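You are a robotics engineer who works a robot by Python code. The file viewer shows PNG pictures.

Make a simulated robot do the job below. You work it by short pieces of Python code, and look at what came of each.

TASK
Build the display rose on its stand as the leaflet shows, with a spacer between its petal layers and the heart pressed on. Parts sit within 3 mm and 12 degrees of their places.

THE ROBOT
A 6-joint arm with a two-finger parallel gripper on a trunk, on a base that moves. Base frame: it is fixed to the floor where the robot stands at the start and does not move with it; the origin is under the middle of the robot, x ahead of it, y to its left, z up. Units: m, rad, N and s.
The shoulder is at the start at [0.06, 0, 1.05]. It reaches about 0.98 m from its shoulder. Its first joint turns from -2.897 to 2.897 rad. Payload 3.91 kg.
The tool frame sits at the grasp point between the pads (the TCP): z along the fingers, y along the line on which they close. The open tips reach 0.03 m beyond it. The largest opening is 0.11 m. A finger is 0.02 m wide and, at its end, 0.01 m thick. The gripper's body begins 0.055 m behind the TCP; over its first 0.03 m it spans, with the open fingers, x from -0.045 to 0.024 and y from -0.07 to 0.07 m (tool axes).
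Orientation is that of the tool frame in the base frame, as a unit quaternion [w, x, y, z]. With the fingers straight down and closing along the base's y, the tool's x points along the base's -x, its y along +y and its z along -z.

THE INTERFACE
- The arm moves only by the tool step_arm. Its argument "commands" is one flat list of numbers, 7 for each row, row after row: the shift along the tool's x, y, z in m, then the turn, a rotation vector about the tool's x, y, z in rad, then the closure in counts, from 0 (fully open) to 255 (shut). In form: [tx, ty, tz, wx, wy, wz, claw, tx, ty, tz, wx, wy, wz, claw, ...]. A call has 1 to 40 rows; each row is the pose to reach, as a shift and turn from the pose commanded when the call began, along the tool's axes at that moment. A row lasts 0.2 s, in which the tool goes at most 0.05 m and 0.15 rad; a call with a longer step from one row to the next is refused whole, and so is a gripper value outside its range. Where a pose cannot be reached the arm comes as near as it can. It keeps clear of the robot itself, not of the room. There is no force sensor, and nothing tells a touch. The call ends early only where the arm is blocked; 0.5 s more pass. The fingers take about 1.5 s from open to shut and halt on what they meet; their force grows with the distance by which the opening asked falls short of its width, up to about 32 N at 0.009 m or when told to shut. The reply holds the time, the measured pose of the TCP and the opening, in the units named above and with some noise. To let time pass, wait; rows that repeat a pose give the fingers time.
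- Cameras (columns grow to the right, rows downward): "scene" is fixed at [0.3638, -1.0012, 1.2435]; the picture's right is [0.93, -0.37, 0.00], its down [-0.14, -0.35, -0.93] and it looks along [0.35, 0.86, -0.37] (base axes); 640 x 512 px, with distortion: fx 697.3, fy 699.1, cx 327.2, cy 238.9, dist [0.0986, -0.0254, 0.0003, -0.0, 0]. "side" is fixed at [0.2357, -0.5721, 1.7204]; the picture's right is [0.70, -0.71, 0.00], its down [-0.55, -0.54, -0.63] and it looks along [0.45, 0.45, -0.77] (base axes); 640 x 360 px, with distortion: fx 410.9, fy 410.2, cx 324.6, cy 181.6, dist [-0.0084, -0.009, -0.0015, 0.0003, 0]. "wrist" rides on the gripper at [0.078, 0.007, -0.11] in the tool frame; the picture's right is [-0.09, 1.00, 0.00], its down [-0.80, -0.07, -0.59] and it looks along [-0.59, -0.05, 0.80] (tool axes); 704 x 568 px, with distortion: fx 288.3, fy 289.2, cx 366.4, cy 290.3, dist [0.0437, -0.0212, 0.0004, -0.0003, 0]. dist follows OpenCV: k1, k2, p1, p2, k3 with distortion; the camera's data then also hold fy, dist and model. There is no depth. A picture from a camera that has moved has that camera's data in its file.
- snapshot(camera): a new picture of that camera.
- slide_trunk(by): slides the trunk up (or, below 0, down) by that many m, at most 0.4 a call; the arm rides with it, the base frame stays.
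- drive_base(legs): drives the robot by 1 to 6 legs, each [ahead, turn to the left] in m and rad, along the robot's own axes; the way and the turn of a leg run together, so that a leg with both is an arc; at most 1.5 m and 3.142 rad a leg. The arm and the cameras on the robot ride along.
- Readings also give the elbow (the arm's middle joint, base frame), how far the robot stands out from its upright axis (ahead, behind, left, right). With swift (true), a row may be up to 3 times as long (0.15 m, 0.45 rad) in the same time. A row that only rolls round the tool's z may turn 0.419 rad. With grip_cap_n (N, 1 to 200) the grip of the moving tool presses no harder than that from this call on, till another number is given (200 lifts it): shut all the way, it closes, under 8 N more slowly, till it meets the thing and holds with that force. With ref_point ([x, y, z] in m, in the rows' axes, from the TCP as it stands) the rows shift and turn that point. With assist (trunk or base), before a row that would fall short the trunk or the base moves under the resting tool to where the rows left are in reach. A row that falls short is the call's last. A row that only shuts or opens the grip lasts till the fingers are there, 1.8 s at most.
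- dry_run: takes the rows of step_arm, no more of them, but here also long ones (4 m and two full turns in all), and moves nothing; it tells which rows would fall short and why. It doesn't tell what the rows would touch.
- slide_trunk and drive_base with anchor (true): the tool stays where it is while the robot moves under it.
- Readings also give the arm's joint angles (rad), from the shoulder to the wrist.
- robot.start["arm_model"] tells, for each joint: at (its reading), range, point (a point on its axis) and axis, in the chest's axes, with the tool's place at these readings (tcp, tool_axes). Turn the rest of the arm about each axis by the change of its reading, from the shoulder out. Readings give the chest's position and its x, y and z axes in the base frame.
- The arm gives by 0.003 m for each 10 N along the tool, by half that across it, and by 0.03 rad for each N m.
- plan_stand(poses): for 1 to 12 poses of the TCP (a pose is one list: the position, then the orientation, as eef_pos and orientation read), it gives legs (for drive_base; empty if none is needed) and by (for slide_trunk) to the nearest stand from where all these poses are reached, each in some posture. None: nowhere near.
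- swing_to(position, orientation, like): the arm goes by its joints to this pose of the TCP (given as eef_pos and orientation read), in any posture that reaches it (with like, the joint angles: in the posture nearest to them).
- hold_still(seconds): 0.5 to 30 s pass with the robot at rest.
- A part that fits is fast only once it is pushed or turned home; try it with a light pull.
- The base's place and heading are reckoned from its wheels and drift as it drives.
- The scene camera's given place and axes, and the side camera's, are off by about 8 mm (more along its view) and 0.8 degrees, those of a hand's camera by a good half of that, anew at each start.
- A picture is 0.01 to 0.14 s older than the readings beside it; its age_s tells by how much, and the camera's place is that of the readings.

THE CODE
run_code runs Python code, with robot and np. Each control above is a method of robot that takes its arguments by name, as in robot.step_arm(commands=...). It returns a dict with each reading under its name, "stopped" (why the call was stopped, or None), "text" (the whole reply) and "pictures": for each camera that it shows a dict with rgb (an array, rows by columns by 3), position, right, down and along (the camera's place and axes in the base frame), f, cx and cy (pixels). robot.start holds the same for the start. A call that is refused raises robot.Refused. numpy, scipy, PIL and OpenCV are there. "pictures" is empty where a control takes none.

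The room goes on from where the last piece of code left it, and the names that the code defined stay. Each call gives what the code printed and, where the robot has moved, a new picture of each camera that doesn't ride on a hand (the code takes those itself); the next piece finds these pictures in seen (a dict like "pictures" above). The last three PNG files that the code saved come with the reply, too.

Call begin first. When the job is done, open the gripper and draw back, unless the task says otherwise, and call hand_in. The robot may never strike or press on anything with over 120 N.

Request:
begin()

```text
The code runs in /workdir/runs/start0.
time: 0.0
eef_pos: [0.4568, -0.0031, 1.0372]
orientation: [0.0, 0.0, 1.0, 0.0]
opening: 0.1099
joint angles: [0.009, 0.117, 0.0, 2.128, 0.0, 0.897, -0.009]
elbow: [0.1407, 0.0002, 1.4442]
trunk travel left (down, up): [-0.475, 0.135]
robot x, y, heading: [-0.0042, -0.0004, -0.006]
stands out: [0.503, 0.26, 0.263, 0.263]
chest position: [-0.0001, -0.0002, 1.0499]
chest axes: [[1.0, 0.0, -0.0001], [0.0, 1.0, 0.0], [0.0001, 0.0, 1.0]]
at 0 s; pictures: scene, side
```

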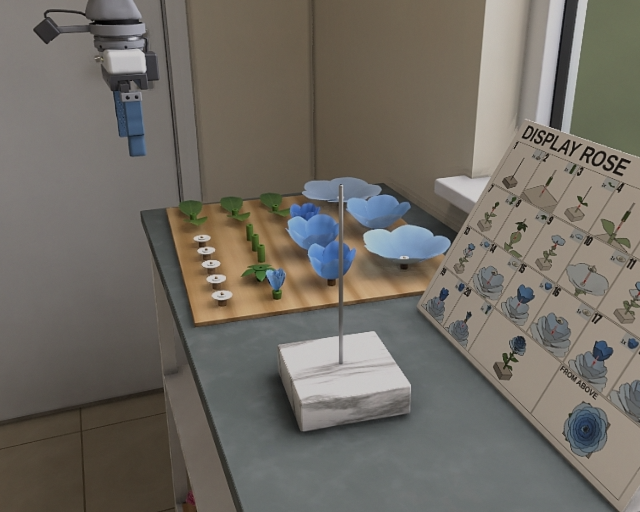

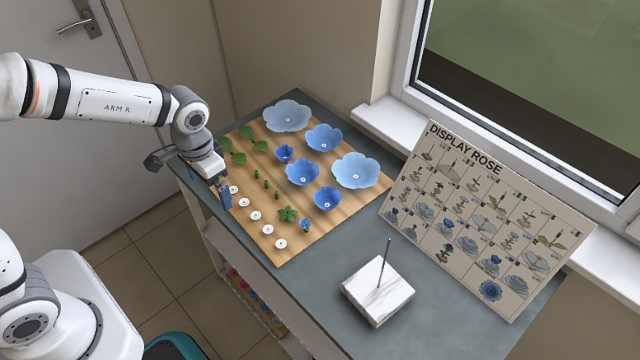

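```python
import json, os
from PIL import Image
s=robot.start
for k,v in s.items():
    if k!='pictures': print(k, v)
for k,v in s['pictures'].items():
    print(k,{a:(b if a!='rgb' else b.shape) for a,b in v.items()})
r=robot.snapshot(camera='wrist')
print(r['text'])
p=r['pictures']['wrist']
print({a:(b if a!='rgb' else b.shape) for a,b in p.items()})
Image.fromarray(p['rgb']).save('w.png')
im=Image.fromarray(s['pictures']['scene']['rgb'])
im.crop((400,100,640,512)).resize((720,1236),Image.LANCZOS).save('a.png')
im.crop((150,160,470,340)).resize((1280,720),Image.LANCZOS).save('b.png')
```

```text
stopped None
text time: 0.0
eef_pos: [0.4568, -0.0031, 1.0372]
orientation: [0.0, 0.0, 1.0, 0.0]
opening: 0.1099
joint angles: [0.009, 0.117, 0.0, 2.128, 0.0, 0.897, -0.009]
elbow: [0.1407, 0.0002, 1.4442]
trunk travel left (down, up): [-0.475, 0.135]
robot x, y, heading: [-0.0042, -0.0004, -0.006]
stands out: [0.503, 0.26, 0.263, 0.263]
chest position: [-0.0001, -0.0002, 1.0499]
chest axes: [[1.0, 0.0, -0.0001], [0.0, 1.0, 0.0], [0.0001, 0.0, 1.0]]
time 0.0
eef_pos [0.4568, -0.0031, 1.0372]
orientation [0.0, 0.0, 1.0, 0.0]
opening 0.1099
joint angles [0.009, 0.117, 0.0, 2.128, 0.0, 0.897, -0.009]
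elbow [0.1407, 0.0002, 1.4442]
trunk travel left (down, up) [-0.475, 0.135]
robot x, y, heading [-0.0042, -0.0004, -0.006]
stands out [0.503, 0.26, 0.263, 0.263]
chest position [-0.0001, -0.0002, 1.0499]
chest axes [[1.0, 0.0, -0.0001], [0.0, 1.0, 0.0], [0.0001, 0.0, 1.0]]
arm_model {'at': [0.00908, 0.11676, 0.0, 2.12703, 0.0, 0.8978, -0.00908], 'range': [[-2.86234, 2.86234], [-1.46608, 2.05949], [0.0, 0.0], [0.03491, 2.56563], [-2.86234, 2.86234], [-2.00713, 2.00713], [-3.00197, 3.00197]], 'point': [[0.0599, 0.0, -0.1598], [0.0599, 0.0, 0.0002], [0.0739, -0.0002, 0.1193], [0.144, -0.0008, 0.393], [0.2601, -0.0018, 0.3488], [0.4569, -0.0036, 0.192], [0.4569, -0.0036, 0.122]], 'axis': [[0.0001, 0.0, -1.0], [0.009, 1.0, 0.0], [0.0, 0.0, 0.0], [0.009, 1.0, 0.0], [0.782, -0.0071, -0.6233], [0.009, 1.0, 0.0], [0.0, 0.0, -1.0]], 'slides': [False, False, False, False, False, False, False], 'tcp': [0.4569, -0.0036, -0.013], 'tool_axes': [[-1.0, -0.0001, 0.0], [-0.0001, 1.0, 0.0], [0.0, 0.0, -1.0]]}
scene {'position': array([ 0.3638, -1.0012,  1.2435]), 'right': array([ 0.9276, -0.3737,  0.    ]), 'down': array([-0.1391, -0.3452, -0.9282]), 'along': array([ 0.3468,  0.8609, -0.3722]), 'f': 697.3, 'cx': 327.2, 'cy': 238.9, 'fy': 699.1, 'dist': array([ 0.0986, -0.0254,  0.0003, -0.    ,  0.    ]), 'model': 'radial', 'age_s': 0.022, 'rgb': (512, 640, 3)}
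wrist {'position': array([0.3797, 0.0034, 1.1454]), 'right': array([ 8.680e-02,  9.962e-01, -4.000e-04]), 'down': array([ 0.8013, -0.0696,  0.5942]), 'along': array([ 0.592 , -0.0519, -0.8043]), 'f': 288.3, 'cx': 366.4, 'cy': 290.3, 'fy': 289.2, 'dist': array([ 0.0437, -0.0212,  0.0004, -0.0003,  0.    ]), 'model': 'radial', 'age_s': 0.017, 'rgb': (568, 704, 3)}
side {'position': array([ 0.2357, -0.5721,  1.7204]), 'right': array([ 0.7043, -0.7099,  0.    ]), 'down': array([-0.5488, -0.5444, -0.6344]), 'along': array([ 0.4504,  0.4468, -0.773 ]), 'f': 410.9, 'cx': 324.6, 'cy': 181.6, 'fy': 410.2, 'dist': array([-0.0084, -0.009 , -0.0015,  0.0003,  0.    ]), 'model': 'radial', 'age_s': 0.031, 'rgb': (360, 640, 3)}
taken
{'position': array([0.3797, 0.0034, 1.1454]), 'right': array([ 8.680e-02,  9.962e-01, -4.000e-04]), 'down': array([ 0.8013, -0.0696,  0.5942]), 'along': array([ 0.592 , -0.0519, -0.8043]), 'f': 288.3, 'cx': 366.4, 'cy': 290.3, 'fy': 289.2, 'dist': array([ 0.0437, -0.0212,  0.0004, -0.0003,  0.    ]), 'model': 'radial', 'age_s': 0.017, 'rgb': (568, 704, 3)}
at 0 s; pictures: w.png, a.png, b.png
```

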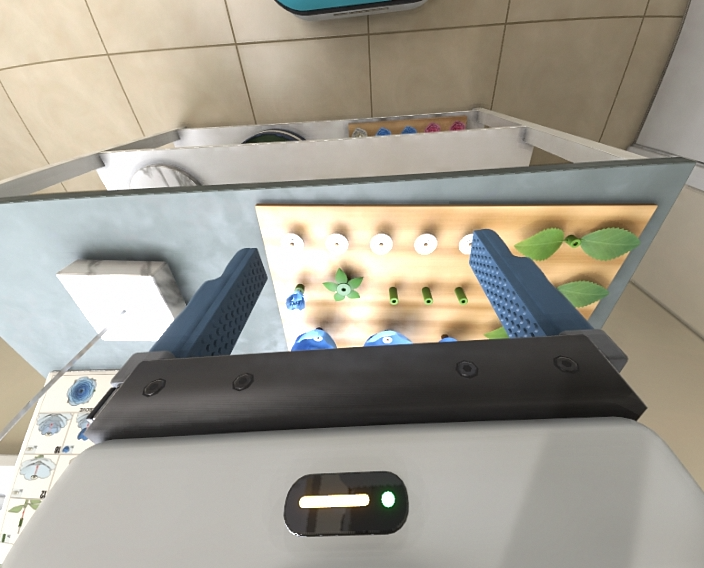

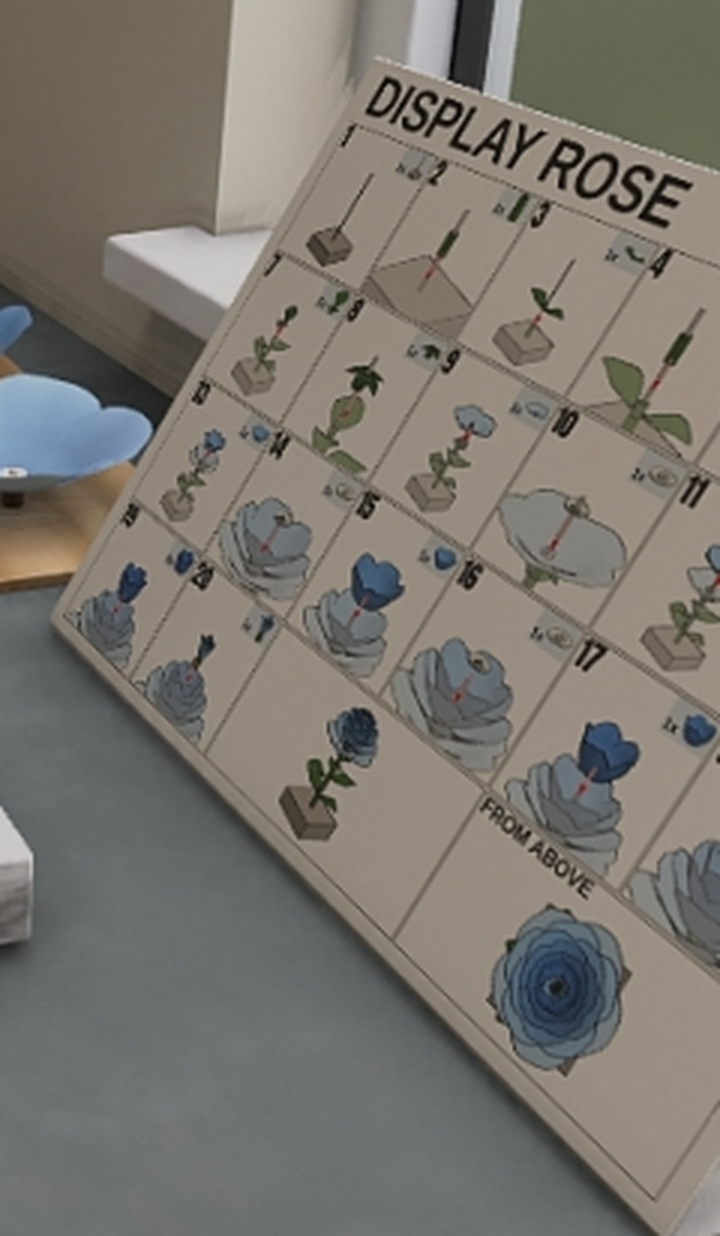

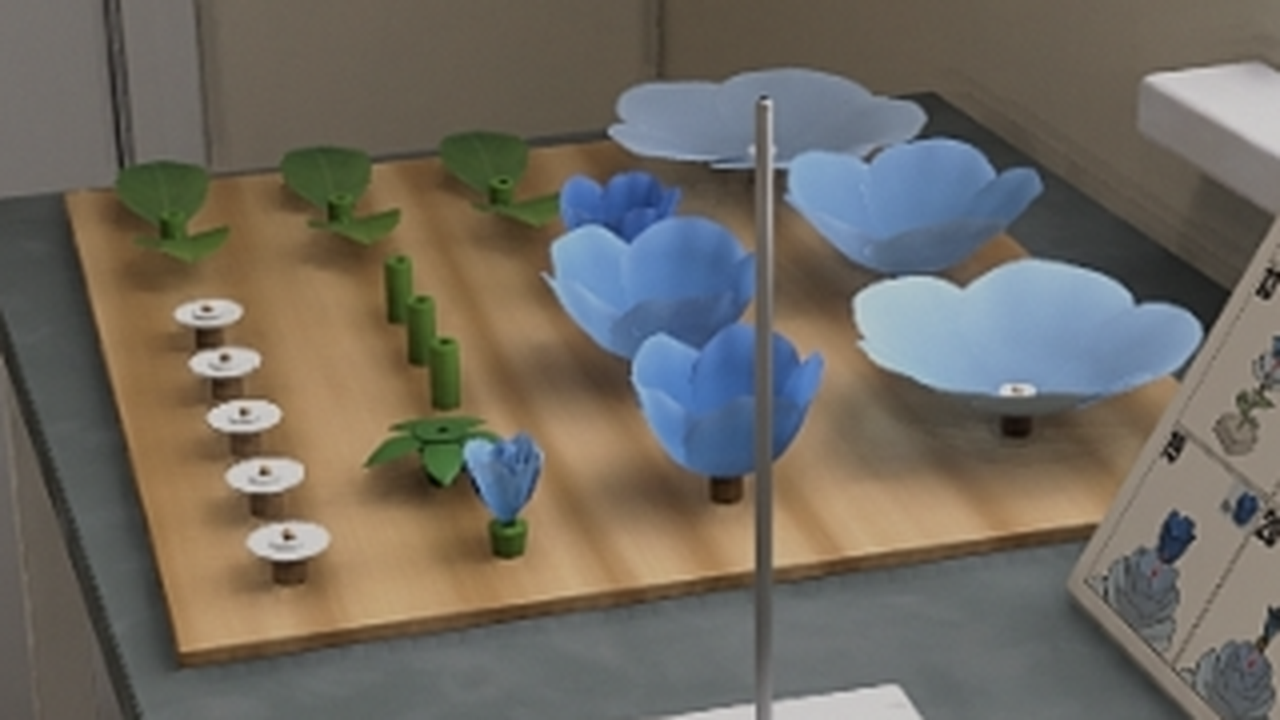

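```python
import cv2, time
from scipy.spatial.transform import Rotation as Rot, Slerp
from scipy.optimize import least_squares
np.set_printoptions(precision=4,suppress=True,linewidth=160)
def Kof(c): return np.array([[c['f'],0,c['cx']],[0,c['fy'],c['cy']],[0,0,1.]])
def Rof(c):
    M=np.array([c['right'],c['down'],c['along']],float)
    u,s_,vt=np.linalg.svd(M); return u@vt
def ray(c,uv):
    n=cv2.undistortPointsIter(np.array([[uv]],float),Kof(c),np.array(c['dist'],float),None,None,(3,50,1e-9))[0,0]
    d=Rof(c).T@np.array([n[0],n[1],1]); return np.array(c['position'],float),d/np.linalg.norm(d)
def proj(c,P):
    P=np.atleast_2d(np.array(P,float)); q=(P-c['position'])@Rof(c).T
    uv,_=cv2.projectPoints(q,np.zeros(3),np.zeros(3),Kof(c),np.array(c['dist'],float)); return uv[:,0,:].squeeze()
def tri(obs):
    A=np.zeros((3,3));b=np.zeros(3);rs=[ray(c,uv) for c,uv in obs]
    for o,d in rs:
        M=np.eye(3)-np.outer(d,d);A+=M;b+=M@o
    P=np.linalg.solve(A,b)
    return P,[float(np.linalg.norm(np.cross(P-o,d))) for o,d in rs]
def onz(c,uv,z):
    o,d=ray(c,uv); return o+d*(z-o[2])/d[2]
sc=s['pictures']['scene'];sd=s['pictures']['side'];w0=p
for n,a,b in [('rodtop',(341.3,184.5),(389.5,238.5)),('rodbase',(341,363),(379,287)),('boardNR',(195,324),(278,267)),('sp1',(222,295),(281,243.5)),('sp5',(202,238),(233,189.5)),
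  ('leafTL',(526,120),(429,118)),('leafBL',(417,309),(377,214)),('bigpetal',(404.5,257.5),(356.5,183.5)),('standcorner',(301,403),(341,284)),('sepal',(261,267),(287.5,214.5))]:
    print(n,tri([(sc,a),(sd,b)]))
print(tri([(sc,(195,324)),(w0,(256,205))]),tri([(sc,(222,295)),(w0,(293,243))]),tri([(sc,(341,363)),(w0,(124,312))]))
Image.fromarray(sd['rgb']).crop((190,80,430,340)).resize((1200,1300),Image.LANCZOS).save('a.png')
Image.fromarray(sd['rgb']).crop((360,100,620,340)).resize((1300,1200),Image.LANCZOS).save('b.png')
```

```text
rodtop (array([ 0.6326, -0.3633,  1.0246]), [0.004132939525818359, 0.004132939525818342])
rodbase (array([ 0.6315, -0.3664,  0.8125]), [0.005155746128755224, 0.005155746128755257])
boardNR (array([ 0.5092, -0.138 ,  0.772 ]), [0.005150701228064726, 0.005150701228064564])
sp1 (array([ 0.5561, -0.1003,  0.7897]), [0.006554457891132142, 0.006554457891132068])
sp5 (array([0.5788, 0.1354, 0.7875]), [0.006858459973385391, 0.006858459973385493])
leafTL (array([ 0.9695, -0.2153,  1.0329]), [0.00455674502550607, 0.004556745025505942])
leafBL (array([ 0.8165, -0.2108,  0.7696]), [0.006176386522038017, 0.006176386522037837])
bigpetal (array([ 0.8407, -0.114 ,  0.8057]), [0.011092526327226486, 0.011092526327226777])
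standcorner (array([ 0.6185, -0.2608,  0.6932]), [0.0061346282780845775, 0.006134628278084587])
sepal (array([ 0.6283, -0.0493,  0.7995]), [0.008907542464483489, 0.008907542464483444])
(array([ 0.507 , -0.1509,  0.7787]), [0.005234650245819969, 0.005234650245819796]) (array([ 0.5559, -0.1113,  0.7948]), [0.004671901198501136, 0.004671901198500896]) (array([ 0.6312, -0.3751,  0.8185]), [0.002019305062243024, 0.002019305062242896])
at 0 s; pictures: a.png, b.png
```

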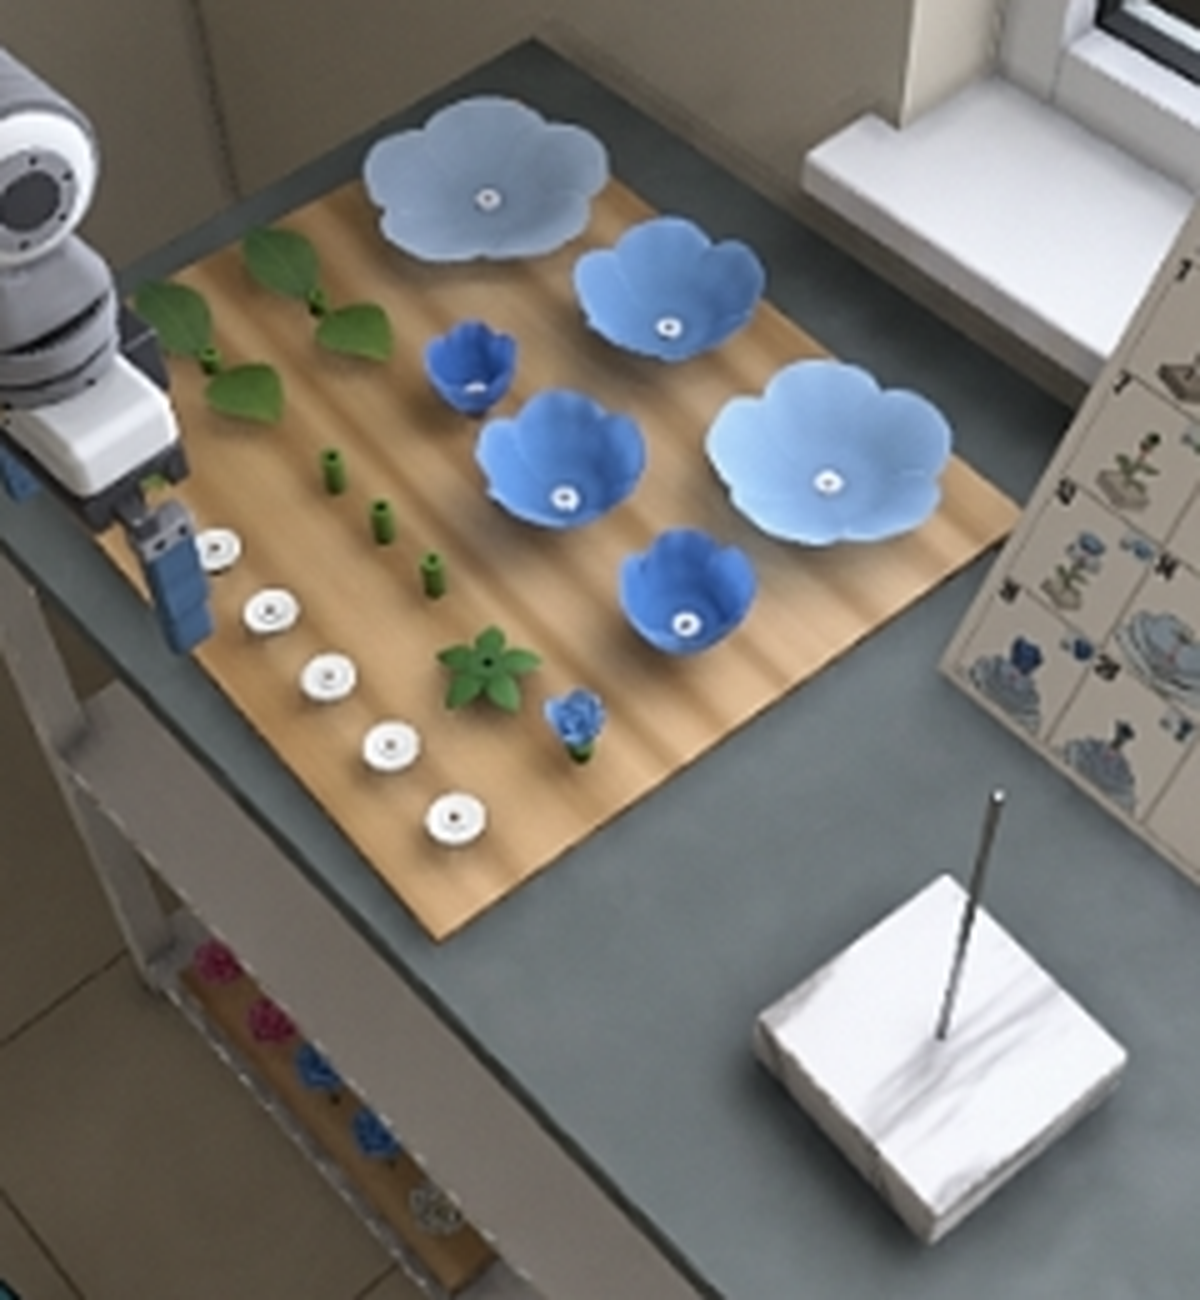

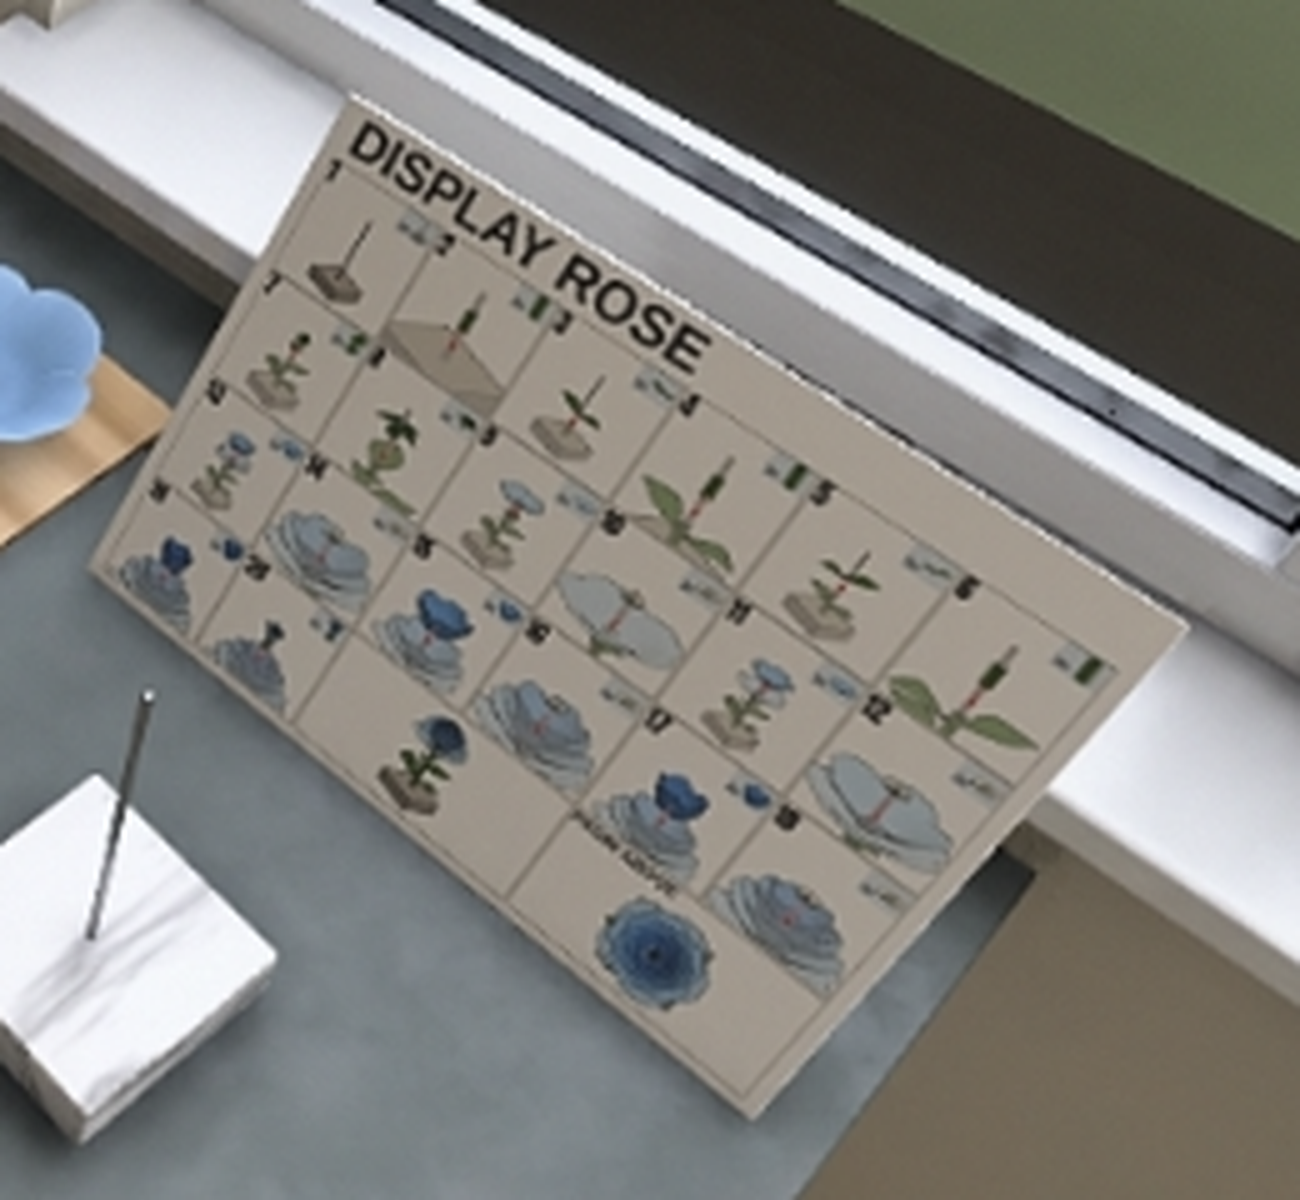

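```python
def q2R(q): return Rot.from_quat([q[1],q[2],q[3],q[0]]).as_matrix()
def R2q(R):
    x,y,z,w=Rot.from_matrix(R).as_quat(); return [float(w),float(x),float(y),float(z)]
def Rz(a): return Rot.from_euler('z',a,degrees=True).as_matrix()
def Ry(a): return Rot.from_euler('y',a,degrees=True).as_matrix()
def Rx(a): return Rot.from_euler('x',a,degrees=True).as_matrix()
RD=np.diag([-1.,1,-1])
def ori(yaw=0,tilt=0,roll=0):
    # tilt>0: fingers lean forward (along heading yaw); roll about tool z
    return Rz(yaw)@Ry(-tilt)@RD@Rz(roll)
class S: pass
S.p=np.array(s['eef_pos']);S.R=q2R(s['orientation']);S.g=0;S.last=s
def rows_for(wps,v=0.04,w=0.13,g=None):
    g=S.g if g is None else g
    rows=[];p0,R0=S.p,S.R
    for p1,R1 in wps:
        p1=np.array(p1,float); R1=R0 if R1 is None else R1
        rv=Rot.from_matrix(R0.T@R1).as_rotvec()
        n=max(1,int(np.ceil(np.linalg.norm(p1-p0)/v-1e-9)),int(np.ceil(np.linalg.norm(rv)/w-1e-9)))
        for i in range(1,n+1):
            rows.append((p0+(p1-p0)*i/n,R0@Rot.from_rotvec(rv*i/n).as_matrix(),g))
        p0,R0=p1,R1
    return rows
def flat(rows):
    out=[]
    for p_,R_,g in rows:
        out+=list(S.R.T@(p_-S.p))+list(Rot.from_matrix(S.R.T@R_).as_rotvec())+[g]
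    return [float(x) for x in out]
def run(rows,quiet=False,**kw):
    r=None
    for i in range(0,len(rows),40):
        ch=rows[i:i+40]
        r=robot.step_arm(commands=flat(ch),**kw)
        S.p,S.R,S.g=ch[-1][0].copy(),ch[-1][1].copy(),ch[-1][2];S.last=r
        e=np.array(r['eef_pos'])-S.p; a=Rot.from_matrix(q2R(r['orientation'])@S.R.T).as_rotvec()
        if r['stopped']:
            print('STOPPED',r['text']); S.p=np.array(r['eef_pos']);S.R=q2R(r['orientation']); raise RuntimeError('stopped')
    if not quiet: print('t%.1f'%r['time'],'pos',np.array(r['eef_pos']),'err mm',(e*1000).round(1),'deg',np.degrees(a).round(2),'open',r['opening'],'q',np.round(r['joint angles'],2))
    return r
def go(p,R=None,v=0.04,w=0.13,g=None,**kw): return run(rows_for([(p,R)],v,w,g),**kw)
def dry(wps):
    rows=[(np.array(p_,float),R_,S.g) for p_,R_ in wps]
    return robot.dry_run(commands=flat(rows))['text']
PICS={}
def snap(name=None,cam='wrist'):
    r=robot.snapshot(camera=cam); c=dict(r['pictures'][cam]); c['r']={k:v for k,v in r.items() if k not in('pictures',)}
    c['cmd']=(S.p.copy(),S.R.copy())
    if name: PICS[name]=c
    return c
def show(c,fn='w.png',box=None,k=1,rot=False):
    im=Image.fromarray(c['rgb'] if isinstance(c,dict) else c)
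    if box: im=im.crop(box)
    if k!=1: im=im.resize((int(im.width*k),int(im.height*k)),Image.BICUBIC)
    if rot: im=im.rotate(180)
    im.save(fn)
PICS['sc0']=sc;PICS['sd0']=sd;PICS['w0']=w0
for i in range(3):
    r=robot.hold_still(seconds=0.5); print(r['eef_pos'],r['orientation'],r['robot x, y, heading'],r['chest position'],r['opening'])
print(tri([(sc,(632,511)),(sd,(510.5,323.5))]))
print(dry([((0.5,-0.1,1.15),ori(0,20)),((0.70,-0.30,1.13),ori(0,50))]))
print(robot.plan_stand(poses=[[0.87,0.2,0.81]+R2q(RD),[0.85,-0.11,0.81]+R2q(RD),[0.63,-0.37,1.1]+R2q(RD),[0.556,-0.1,0.8]+R2q(RD)]))
```

```text
[0.4567, -0.0031, 1.0372] [0.0, 0.0, 1.0, 0.0] [-0.0042, -0.0004, -0.006] [-0.0001, -0.0002, 1.0499] 0.1099
[0.4568, -0.0031, 1.0372] [0.0, 0.0, 1.0, 0.0] [-0.0042, -0.0004, -0.006] [-0.0001, -0.0002, 1.0499] 0.1099
[0.4568, -0.0031, 1.0372] [0.0, 0.0, 1.0, 0.0] [-0.0042, -0.0004, -0.006] [-0.0001, -0.0002, 1.0499] 0.1099
(array([ 0.7919, -0.6369,  0.7823]), [0.008523432970132007, 0.008523432970131669])
every row is in reach
{'stopped': None, 'text': 'legs: [[0.15, 0.0]]\nby: 0.0', 'legs': [[0.15, 0.0]], 'by': 0.0, 'pictures': {}}
at 2 s; pictures: scene, side
```

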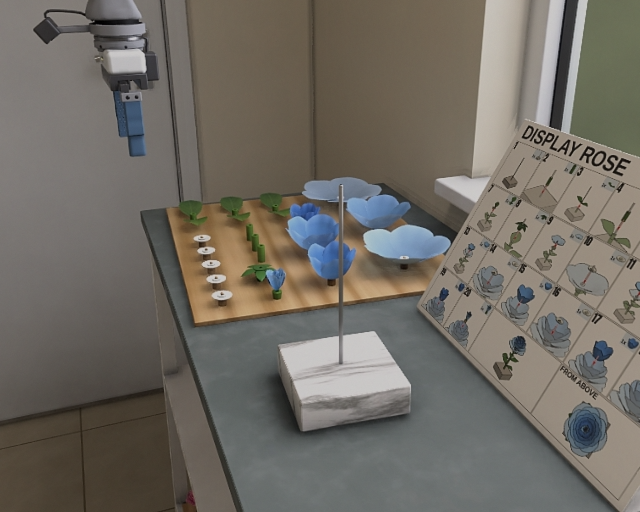

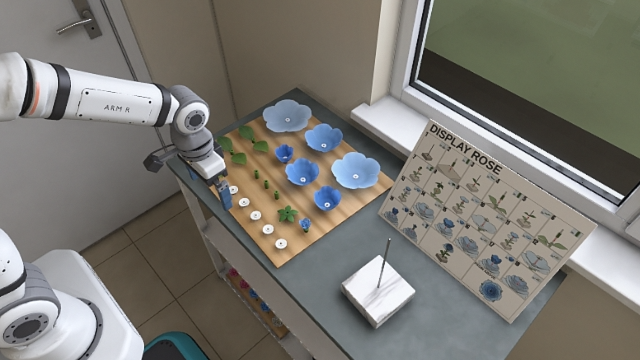

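```python
for uv in [(5,199),(350,181),(695,159)]: print(onz(w0,uv,0.77))
go((0.44,-0.003,1.12))
r=robot.drive_base(legs=[[0.13,0.0]]); print(r['text'])
S.p=np.array(r['eef_pos']);S.R=q2R(r['orientation'])
c=snap('w1');show(c)
```

```text
[ 0.469  -0.4747  0.77  ]
[ 0.4841 -0.0266  0.77  ]
[0.4959 0.3876 0.77  ]
t2.6 pos [ 0.4419 -0.0032  1.1184] err mm [ 1.9 -0.2 -1.6] deg [0. 0. 0.] open 0.1099 q [ 0.01 -0.02  0.    2.04  0.    1.12 -0.01]
time: 4.0
eef_pos: [0.5756, -0.003, 1.1182]
orientation: [0.0, -0.001, 1.0, 0.0]
opening: 0.1099
joint angles: [0.007, -0.014, 0.0, 2.033, 0.0, 1.122, -0.007]
elbow: [0.2277, -0.0017, 1.4484]
trunk travel left (down, up): [-0.475, 0.135]
robot x, y, heading: [0.1335, -0.003, 0.006]
stands out: [0.487, 0.26, 0.263, 0.263]
chest position: [0.1355, 0.0004, 1.0492]
chest axes: [[1.0, 0.0012, 0.0002], [-0.0012, 1.0, 0.0], [-0.0002, 0.0, 1.0]]
at 4 s; pictures: scene, side, w.png
```

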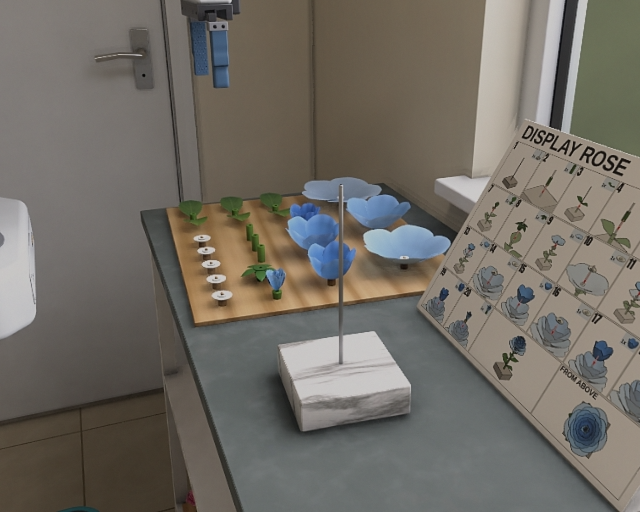

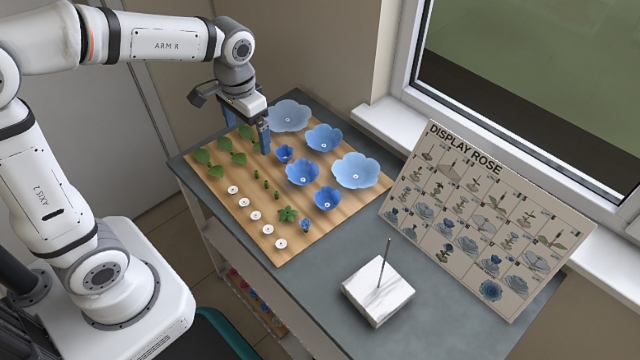

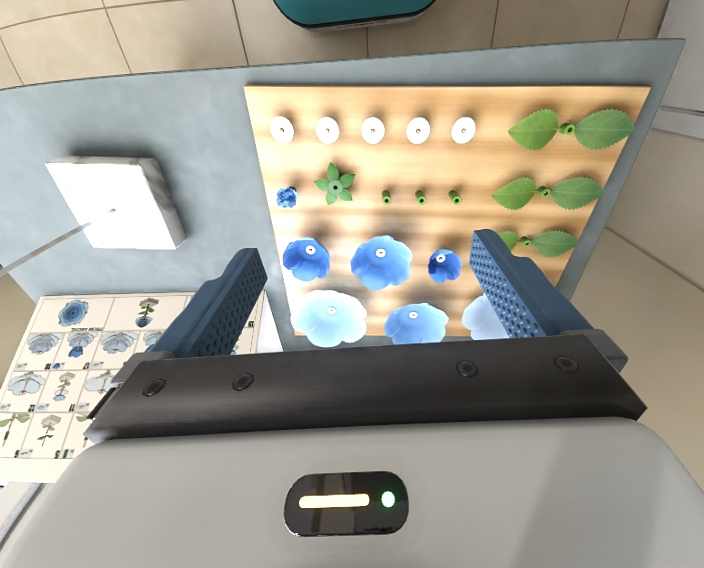

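```python
print(dry([((0.78,-0.10,1.16),ori(0,35)),((0.82,-0.30,1.12),ori(0,35)),((0.82,-0.52,1.12),ori(0,35))]))
go((0.78,-0.10,1.16),ori(0,35))
go((0.82,-0.30,1.12))
c=snap('L1');show(c,'w.png',box=(0,0,704,360),k=2,rot=True)
```

```text
every row is in reach
t5.7 pos [ 0.7818 -0.0989  1.1605] err mm [1.8 1.1 0.5] deg [-0.03  0.45  0.11] open 0.1099 q [ 0.21  0.22  0.    1.73  0.21  0.61 -0.34]
t7.3 pos [ 0.8224 -0.2992  1.1183] err mm [ 2.4  0.8 -1.7] deg [-0.14  0.2   0.07] open 0.1099 q [ 0.53  0.52  0.    1.4   0.45  0.74 -0.79]
at 7 s; pictures: scene, side, w.png
```

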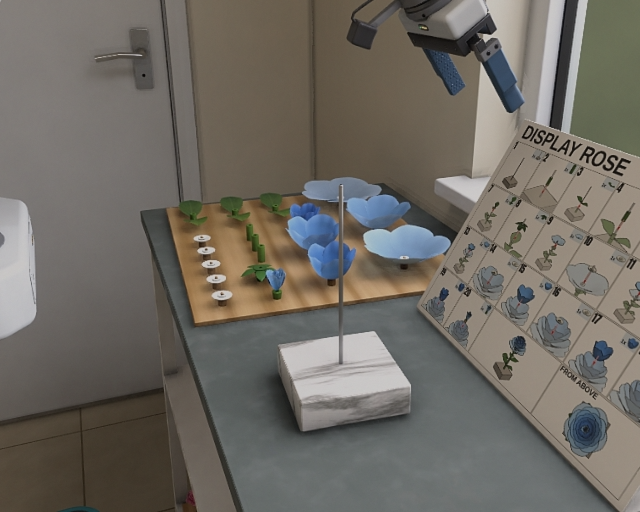

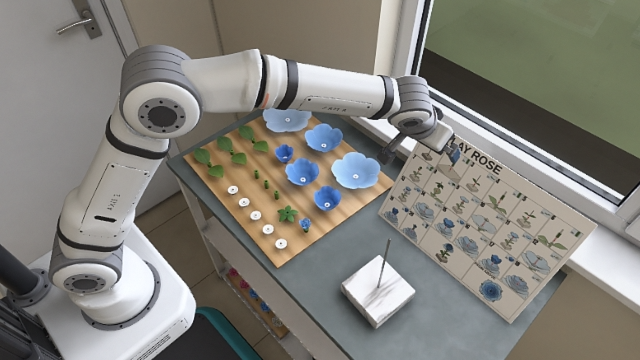

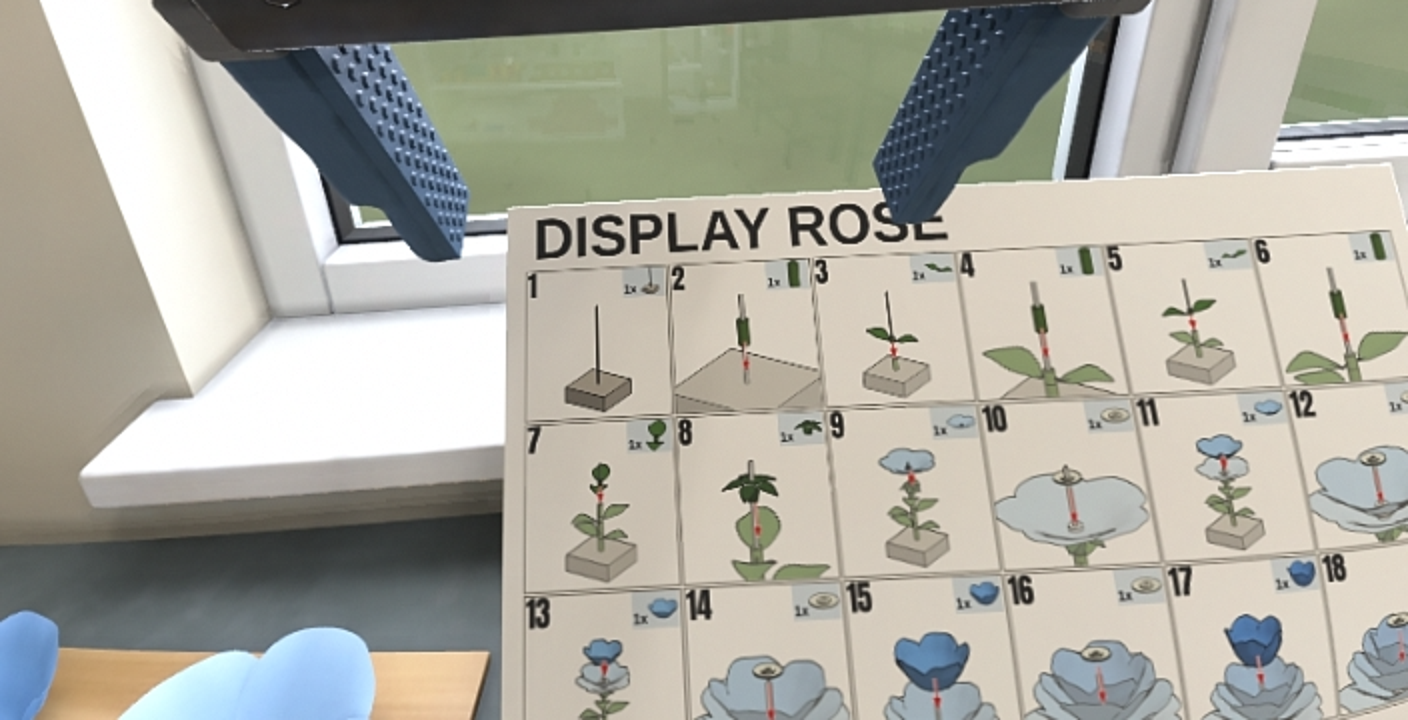

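```python
go((0.79,-0.50,1.11),ori(0,20))
c=snap('L2');show(c,'w.png',box=(0,0,704,360),k=2)
```

```text
t9.0 pos [ 0.7918 -0.4996  1.1105] err mm [1.8 0.4 0.5] deg [0.   0.19 0.  ] open 0.1099 q [ 0.76  1.03  0.    0.42  0.24  1.44 -0.76]
at 9 s; pictures: scene, side, w.png
```

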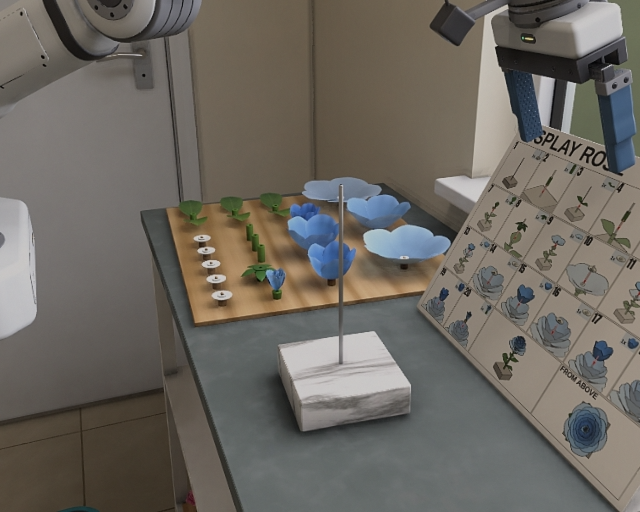

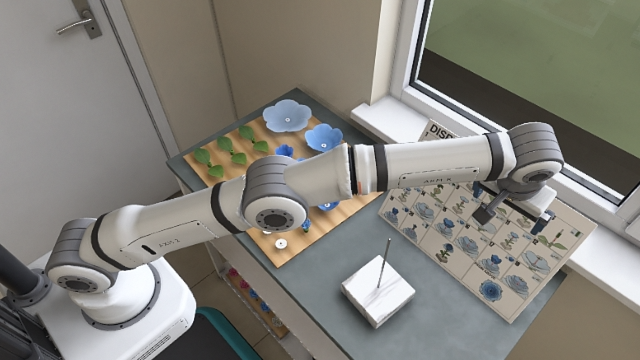

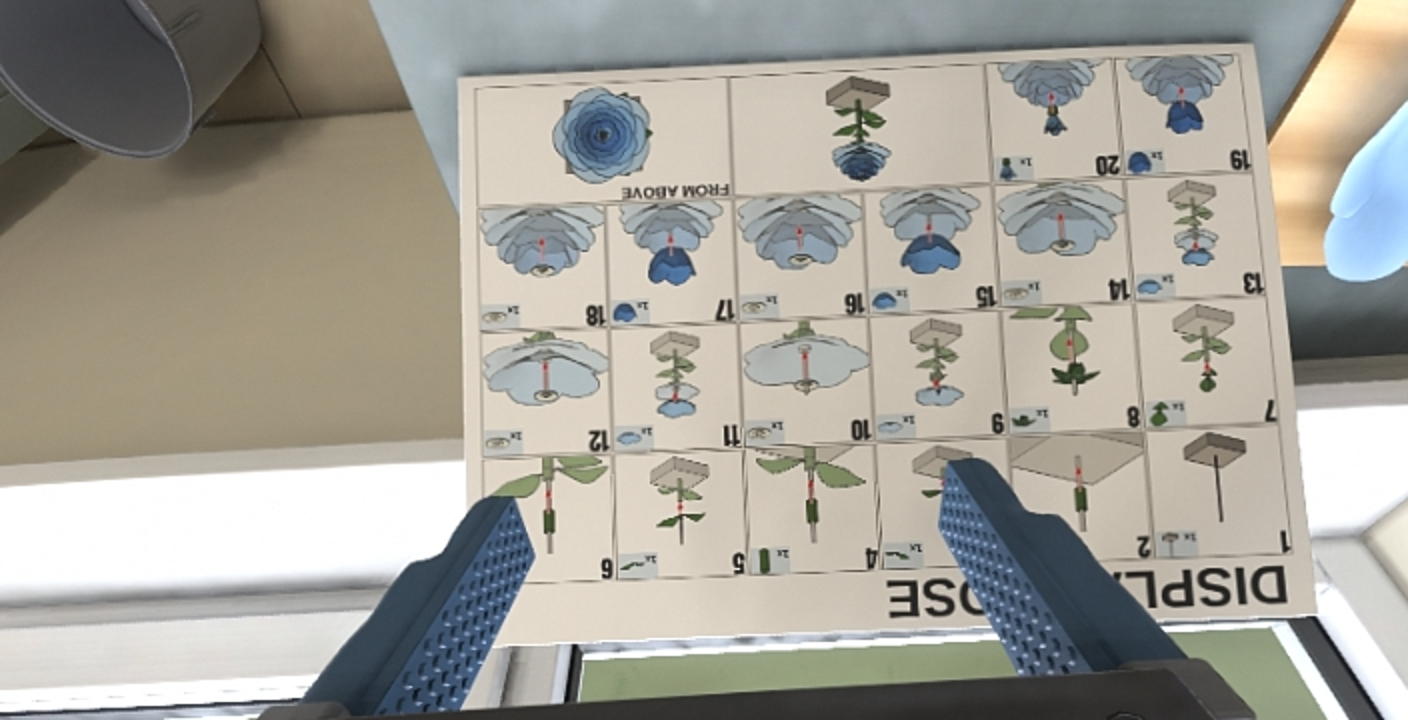

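```python
L1,L2=PICS['L1'],PICS['L2']
TL=tri([(L1,(450,256)),(L2,(658.5,307)),(sc,(526,120))]);print(TL)
BL=tri([(L2,(626,21.5)),(sc,(417,309)),(sd,(377,214))]);print(BL)
BR=tri([(L2,(229,38.5)),(sc,(632,511)),(sd,(510.5,323.5))]);print(BR)
TR=tri([(L1,(8,278)),(sd,(597.5,225))]);print(TR)
TL,BL,BR=TL[0],BL[0],BR[0]
ex=BR-BL;ey=BL-TL;nrm=np.cross(ey,ex);nrm/=np.linalg.norm(nrm);print(np.linalg.norm(ex),np.linalg.norm(ey),nrm)
def rect(c,u0,u1,v0,v1,res=0.00025):
    a=ex/np.linalg.norm(ex);b=ey-a*(ey@a);b/=np.linalg.norm(b)
    U,V=np.meshgrid(np.arange(u0,u1,res),np.arange(v0,v1,res))
    P=TL+U[...,None]*a+V[...,None]*b
    uv=proj(c,P.reshape(-1,3)).reshape(U.shape+(2,)).astype(np.float32)
    return cv2.remap(c['rgb'],uv[...,0],uv[...,1],cv2.INTER_LANCZOS4)
def LP(u,v):
    a=ex/np.linalg.norm(ex);b=ey-a*(ey@a);b/=np.linalg.norm(b); return TL+u*a+v*b
show(rect(L2,0,0.44,0,0.32,0.0003),'w.png')
```

```text
(array([ 0.9682, -0.2177,  1.0403]), [0.002385215201364945, 0.006403286812401223, 0.00526635052978334])
(array([ 0.8127, -0.2107,  0.7731]), [0.006102413867001896, 0.00887356175834551, 0.0044591051583403665])
(array([ 0.7865, -0.6379,  0.7863]), [0.004311153665231212, 0.010715266932333026, 0.0068478554496182])
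(array([ 0.9269, -0.6402,  1.0484]), [0.001768210647624034, 0.0017682106476242117])
0.4282307170956319 0.30924965891341294 [-0.8614  0.0683  0.5034]
at 9 s; pictures: w.png
```

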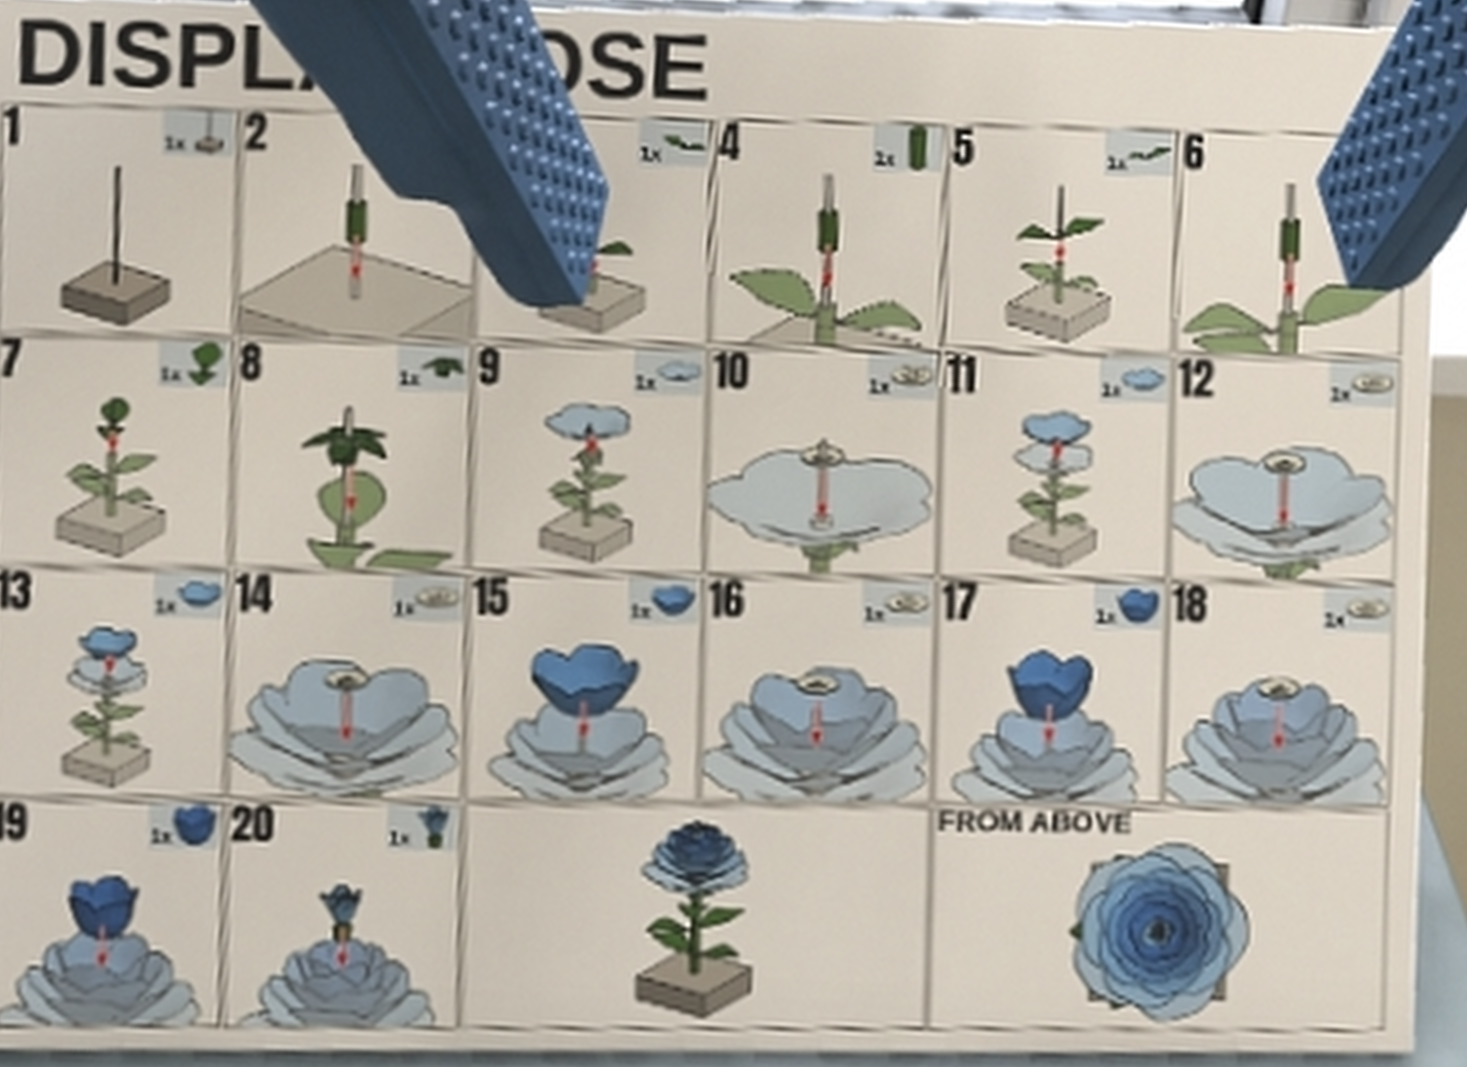

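```python
AM=s['arm_model']
Jat=np.array(AM['at']);Jpt=np.array(AM['point']);Jax=np.array(AM['axis']);Jr=np.array(AM['range'])
T0R=np.array(AM['tool_axes']).T;T0p=np.array(AM['tcp'])
IDX=[0,1,3,4,5,6]
def chest():
    r=S.last; return np.array(r['chest position']),np.array(r['chest axes']).T
def fk(q,ch=None):
    cp,cR=ch or chest(); R=cR.copy();t=cp.copy();pts=[]
    for i in range(7):
        pts.append(R@Jpt[i]+t)
        if i==2: continue
        Ri=Rot.from_rotvec(Jax[i]/np.linalg.norm(Jax[i])*(q[i]-Jat[i])).as_matrix()
        t=t+R@(Jpt[i]-Ri@Jpt[i]);R=R@Ri
    return R@T0p+t,R@T0R,np.array(pts)
def ik(p_,R_,q0=None,ch=None):
    q0=np.array(S.last['joint angles'] if q0 is None else q0,float)
    def f(x):
        q=np.zeros(7);q[IDX]=x;a,b,_=fk(q,ch)
        return np.r_[a-p_,0.2*Rot.from_matrix(b@R_.T).as_rotvec()]
    x0=np.clip(q0[IDX],Jr[IDX,0]+1e-4,Jr[IDX,1]-1e-4)
    o=least_squares(f,x0,bounds=(Jr[IDX,0],Jr[IDX,1]),max_nfev=60)
    q=np.zeros(7);q[IDX]=o.x;return q,np.linalg.norm(o.fun)
S.last=robot.hold_still(seconds=0.5)
a,b,pts=fk(S.last['joint angles']);print(a,S.last['eef_pos'],pts,S.last['elbow'])
ROD=np.array([0.632,-0.370]);RODTOP=1.03
def spheres(p_,R_,q,op=0.11):
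    _,_,pts=fk(q);sp=[]
    for t in np.linspace(0,1,10): sp.append((pts[3]*(1-t)+pts[5]*t,0.06,'fore'))
    for z in(-0.2,-0.16,-0.13): sp.append((p_+R_@[0,0,z],0.05,'wrist'))
    for y in(-0.05,0,0.05):
        for z in(-0.08,-0.11): sp.append((p_+R_@[-0.01,y,z],0.037,'body'))
    sp.append((p_+R_@[0.085,0.007,-0.12],0.035,'cam'))
    for y in(-1,1):
        for z in(-0.04,-0.02,0,0.02): sp.append((p_+R_@[0,y*(op/2+0.006),z],0.014,'fing'))
    return sp
def clear(p_,R_,q=None,op=0.11):
    q,e=ik(np.array(p_,float),R_,q);dr=[];dl=[];dt=[]
    for c_,r_,n in spheres(np.array(p_,float),R_,q,op):
        dr.append((round(np.linalg.norm([*(c_[:2]-ROD),max(0,c_[2]-RODTOP)])-r_,3),n))
        a=ex/np.linalg.norm(ex);b=ey-a*(ey@a);b/=np.linalg.norm(b)
        u=np.clip((c_-TL)@a,0,0.43);v=np.clip((c_-TL)@b,0,0.31)
        dl.append((round(np.linalg.norm(c_-LP(u,v))-r_,3),n));dt.append((round(c_[2]-r_-0.785,3),n))
    return q,'ik%.4f rod %s %s leaflet %s %s table %s %s q %s'%(e,*min(dr),*min(dl),*min(dt),q.round(2))
def viewpose(P,R_,d,row=170):
    # tool position such that P is at distance d on the ray through (366,row)
    a=np.arctan((290-row)/289.)
    dirt=np.cos(a)*np.array([-0.592,-0.052,0.804])+np.sin(a)*np.array([0.801,0.07,0.594])
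    return P-R_@(dirt*d)-R_@np.array([0.078,0.007,-0.11])
VP=[]
for (u,v,tl,d) in [(0.355,0.275,25,0.185),(0.215,0.275,25,0.185),(0.07,0.24,25,0.185),(0.08,0.14,30,0.18),(0.2,0.16,30,0.18),(0.34,0.16,30,0.18),(0.33,0.07,35,0.18),(0.18,0.07,35,0.18)]:
    R_=ori(-4,tl);p_=viewpose(LP(u,v),R_,d,150);VP.append((p_,R_));print(p_,clear(p_,R_)[1])
```

```text
[ 0.7924 -0.4987  1.1105] [0.7915, -0.4986, 1.1107] [[ 0.1958  0.0004  0.8893]
 [ 0.1958  0.0004  1.0493]
 [ 0.2705 -0.0704  1.111 ]
 [ 0.459  -0.2487  1.2227]
 [ 0.5412 -0.3264  1.274 ]
 [ 0.7228 -0.4982  1.3033]
 [ 0.7465 -0.4983  1.2375]] [0.4586, -0.2498, 1.223]
[ 0.8171 -0.5753  0.8974] ik0.0061 rod 0.017 fore leaflet 0.003 fing table 0.08 fing q [ 0.82  1.43  0.    0.2   0.31  1.18 -0.82]
[ 0.8257 -0.4357  0.8931] ik0.0000 rod 0.038 fore leaflet 0.003 fing table 0.076 fing q [ 0.67  0.99  0.    1.11  0.38  0.7  -0.85]
[ 0.8522 -0.2912  0.9189] ik0.0000 rod 0.098 cam leaflet 0.003 fing table 0.102 fing q [ 0.47  0.82  0.    1.39  0.32  0.55 -0.63]
[ 0.8979 -0.3014  1.0023] ik0.0000 rod 0.126 cam leaflet 0.004 fing table 0.186 fing q [ 0.46  0.81  0.    1.19  0.31  0.68 -0.58]
[ 0.8805 -0.421   0.9887] ik0.0000 rod 0.087 cam leaflet 0.004 fing table 0.172 fing q [ 0.62  0.97  0.    0.92  0.36  0.83 -0.73]
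[ 0.872  -0.5607  0.993 ] ik0.0237 rod 0.048 fore leaflet 0.004 fing table 0.177 fing q [ 0.77  1.33  0.    0.2   0.35  1.14 -0.75]
[ 0.9109 -0.5506  1.0706] ik0.0400 rod 0.085 fore leaflet 0.009 fing table 0.255 fing q [ 0.73  1.26  0.    0.2   0.39  1.07 -0.71]
[ 0.9201 -0.401   1.066 ] ik0.0000 rod 0.139 cam leaflet 0.009 fing table 0.251 fing q [ 0.58  0.97  0.    0.73  0.36  0.92 -0.65]
at 10 s; pictures: scene, side
```

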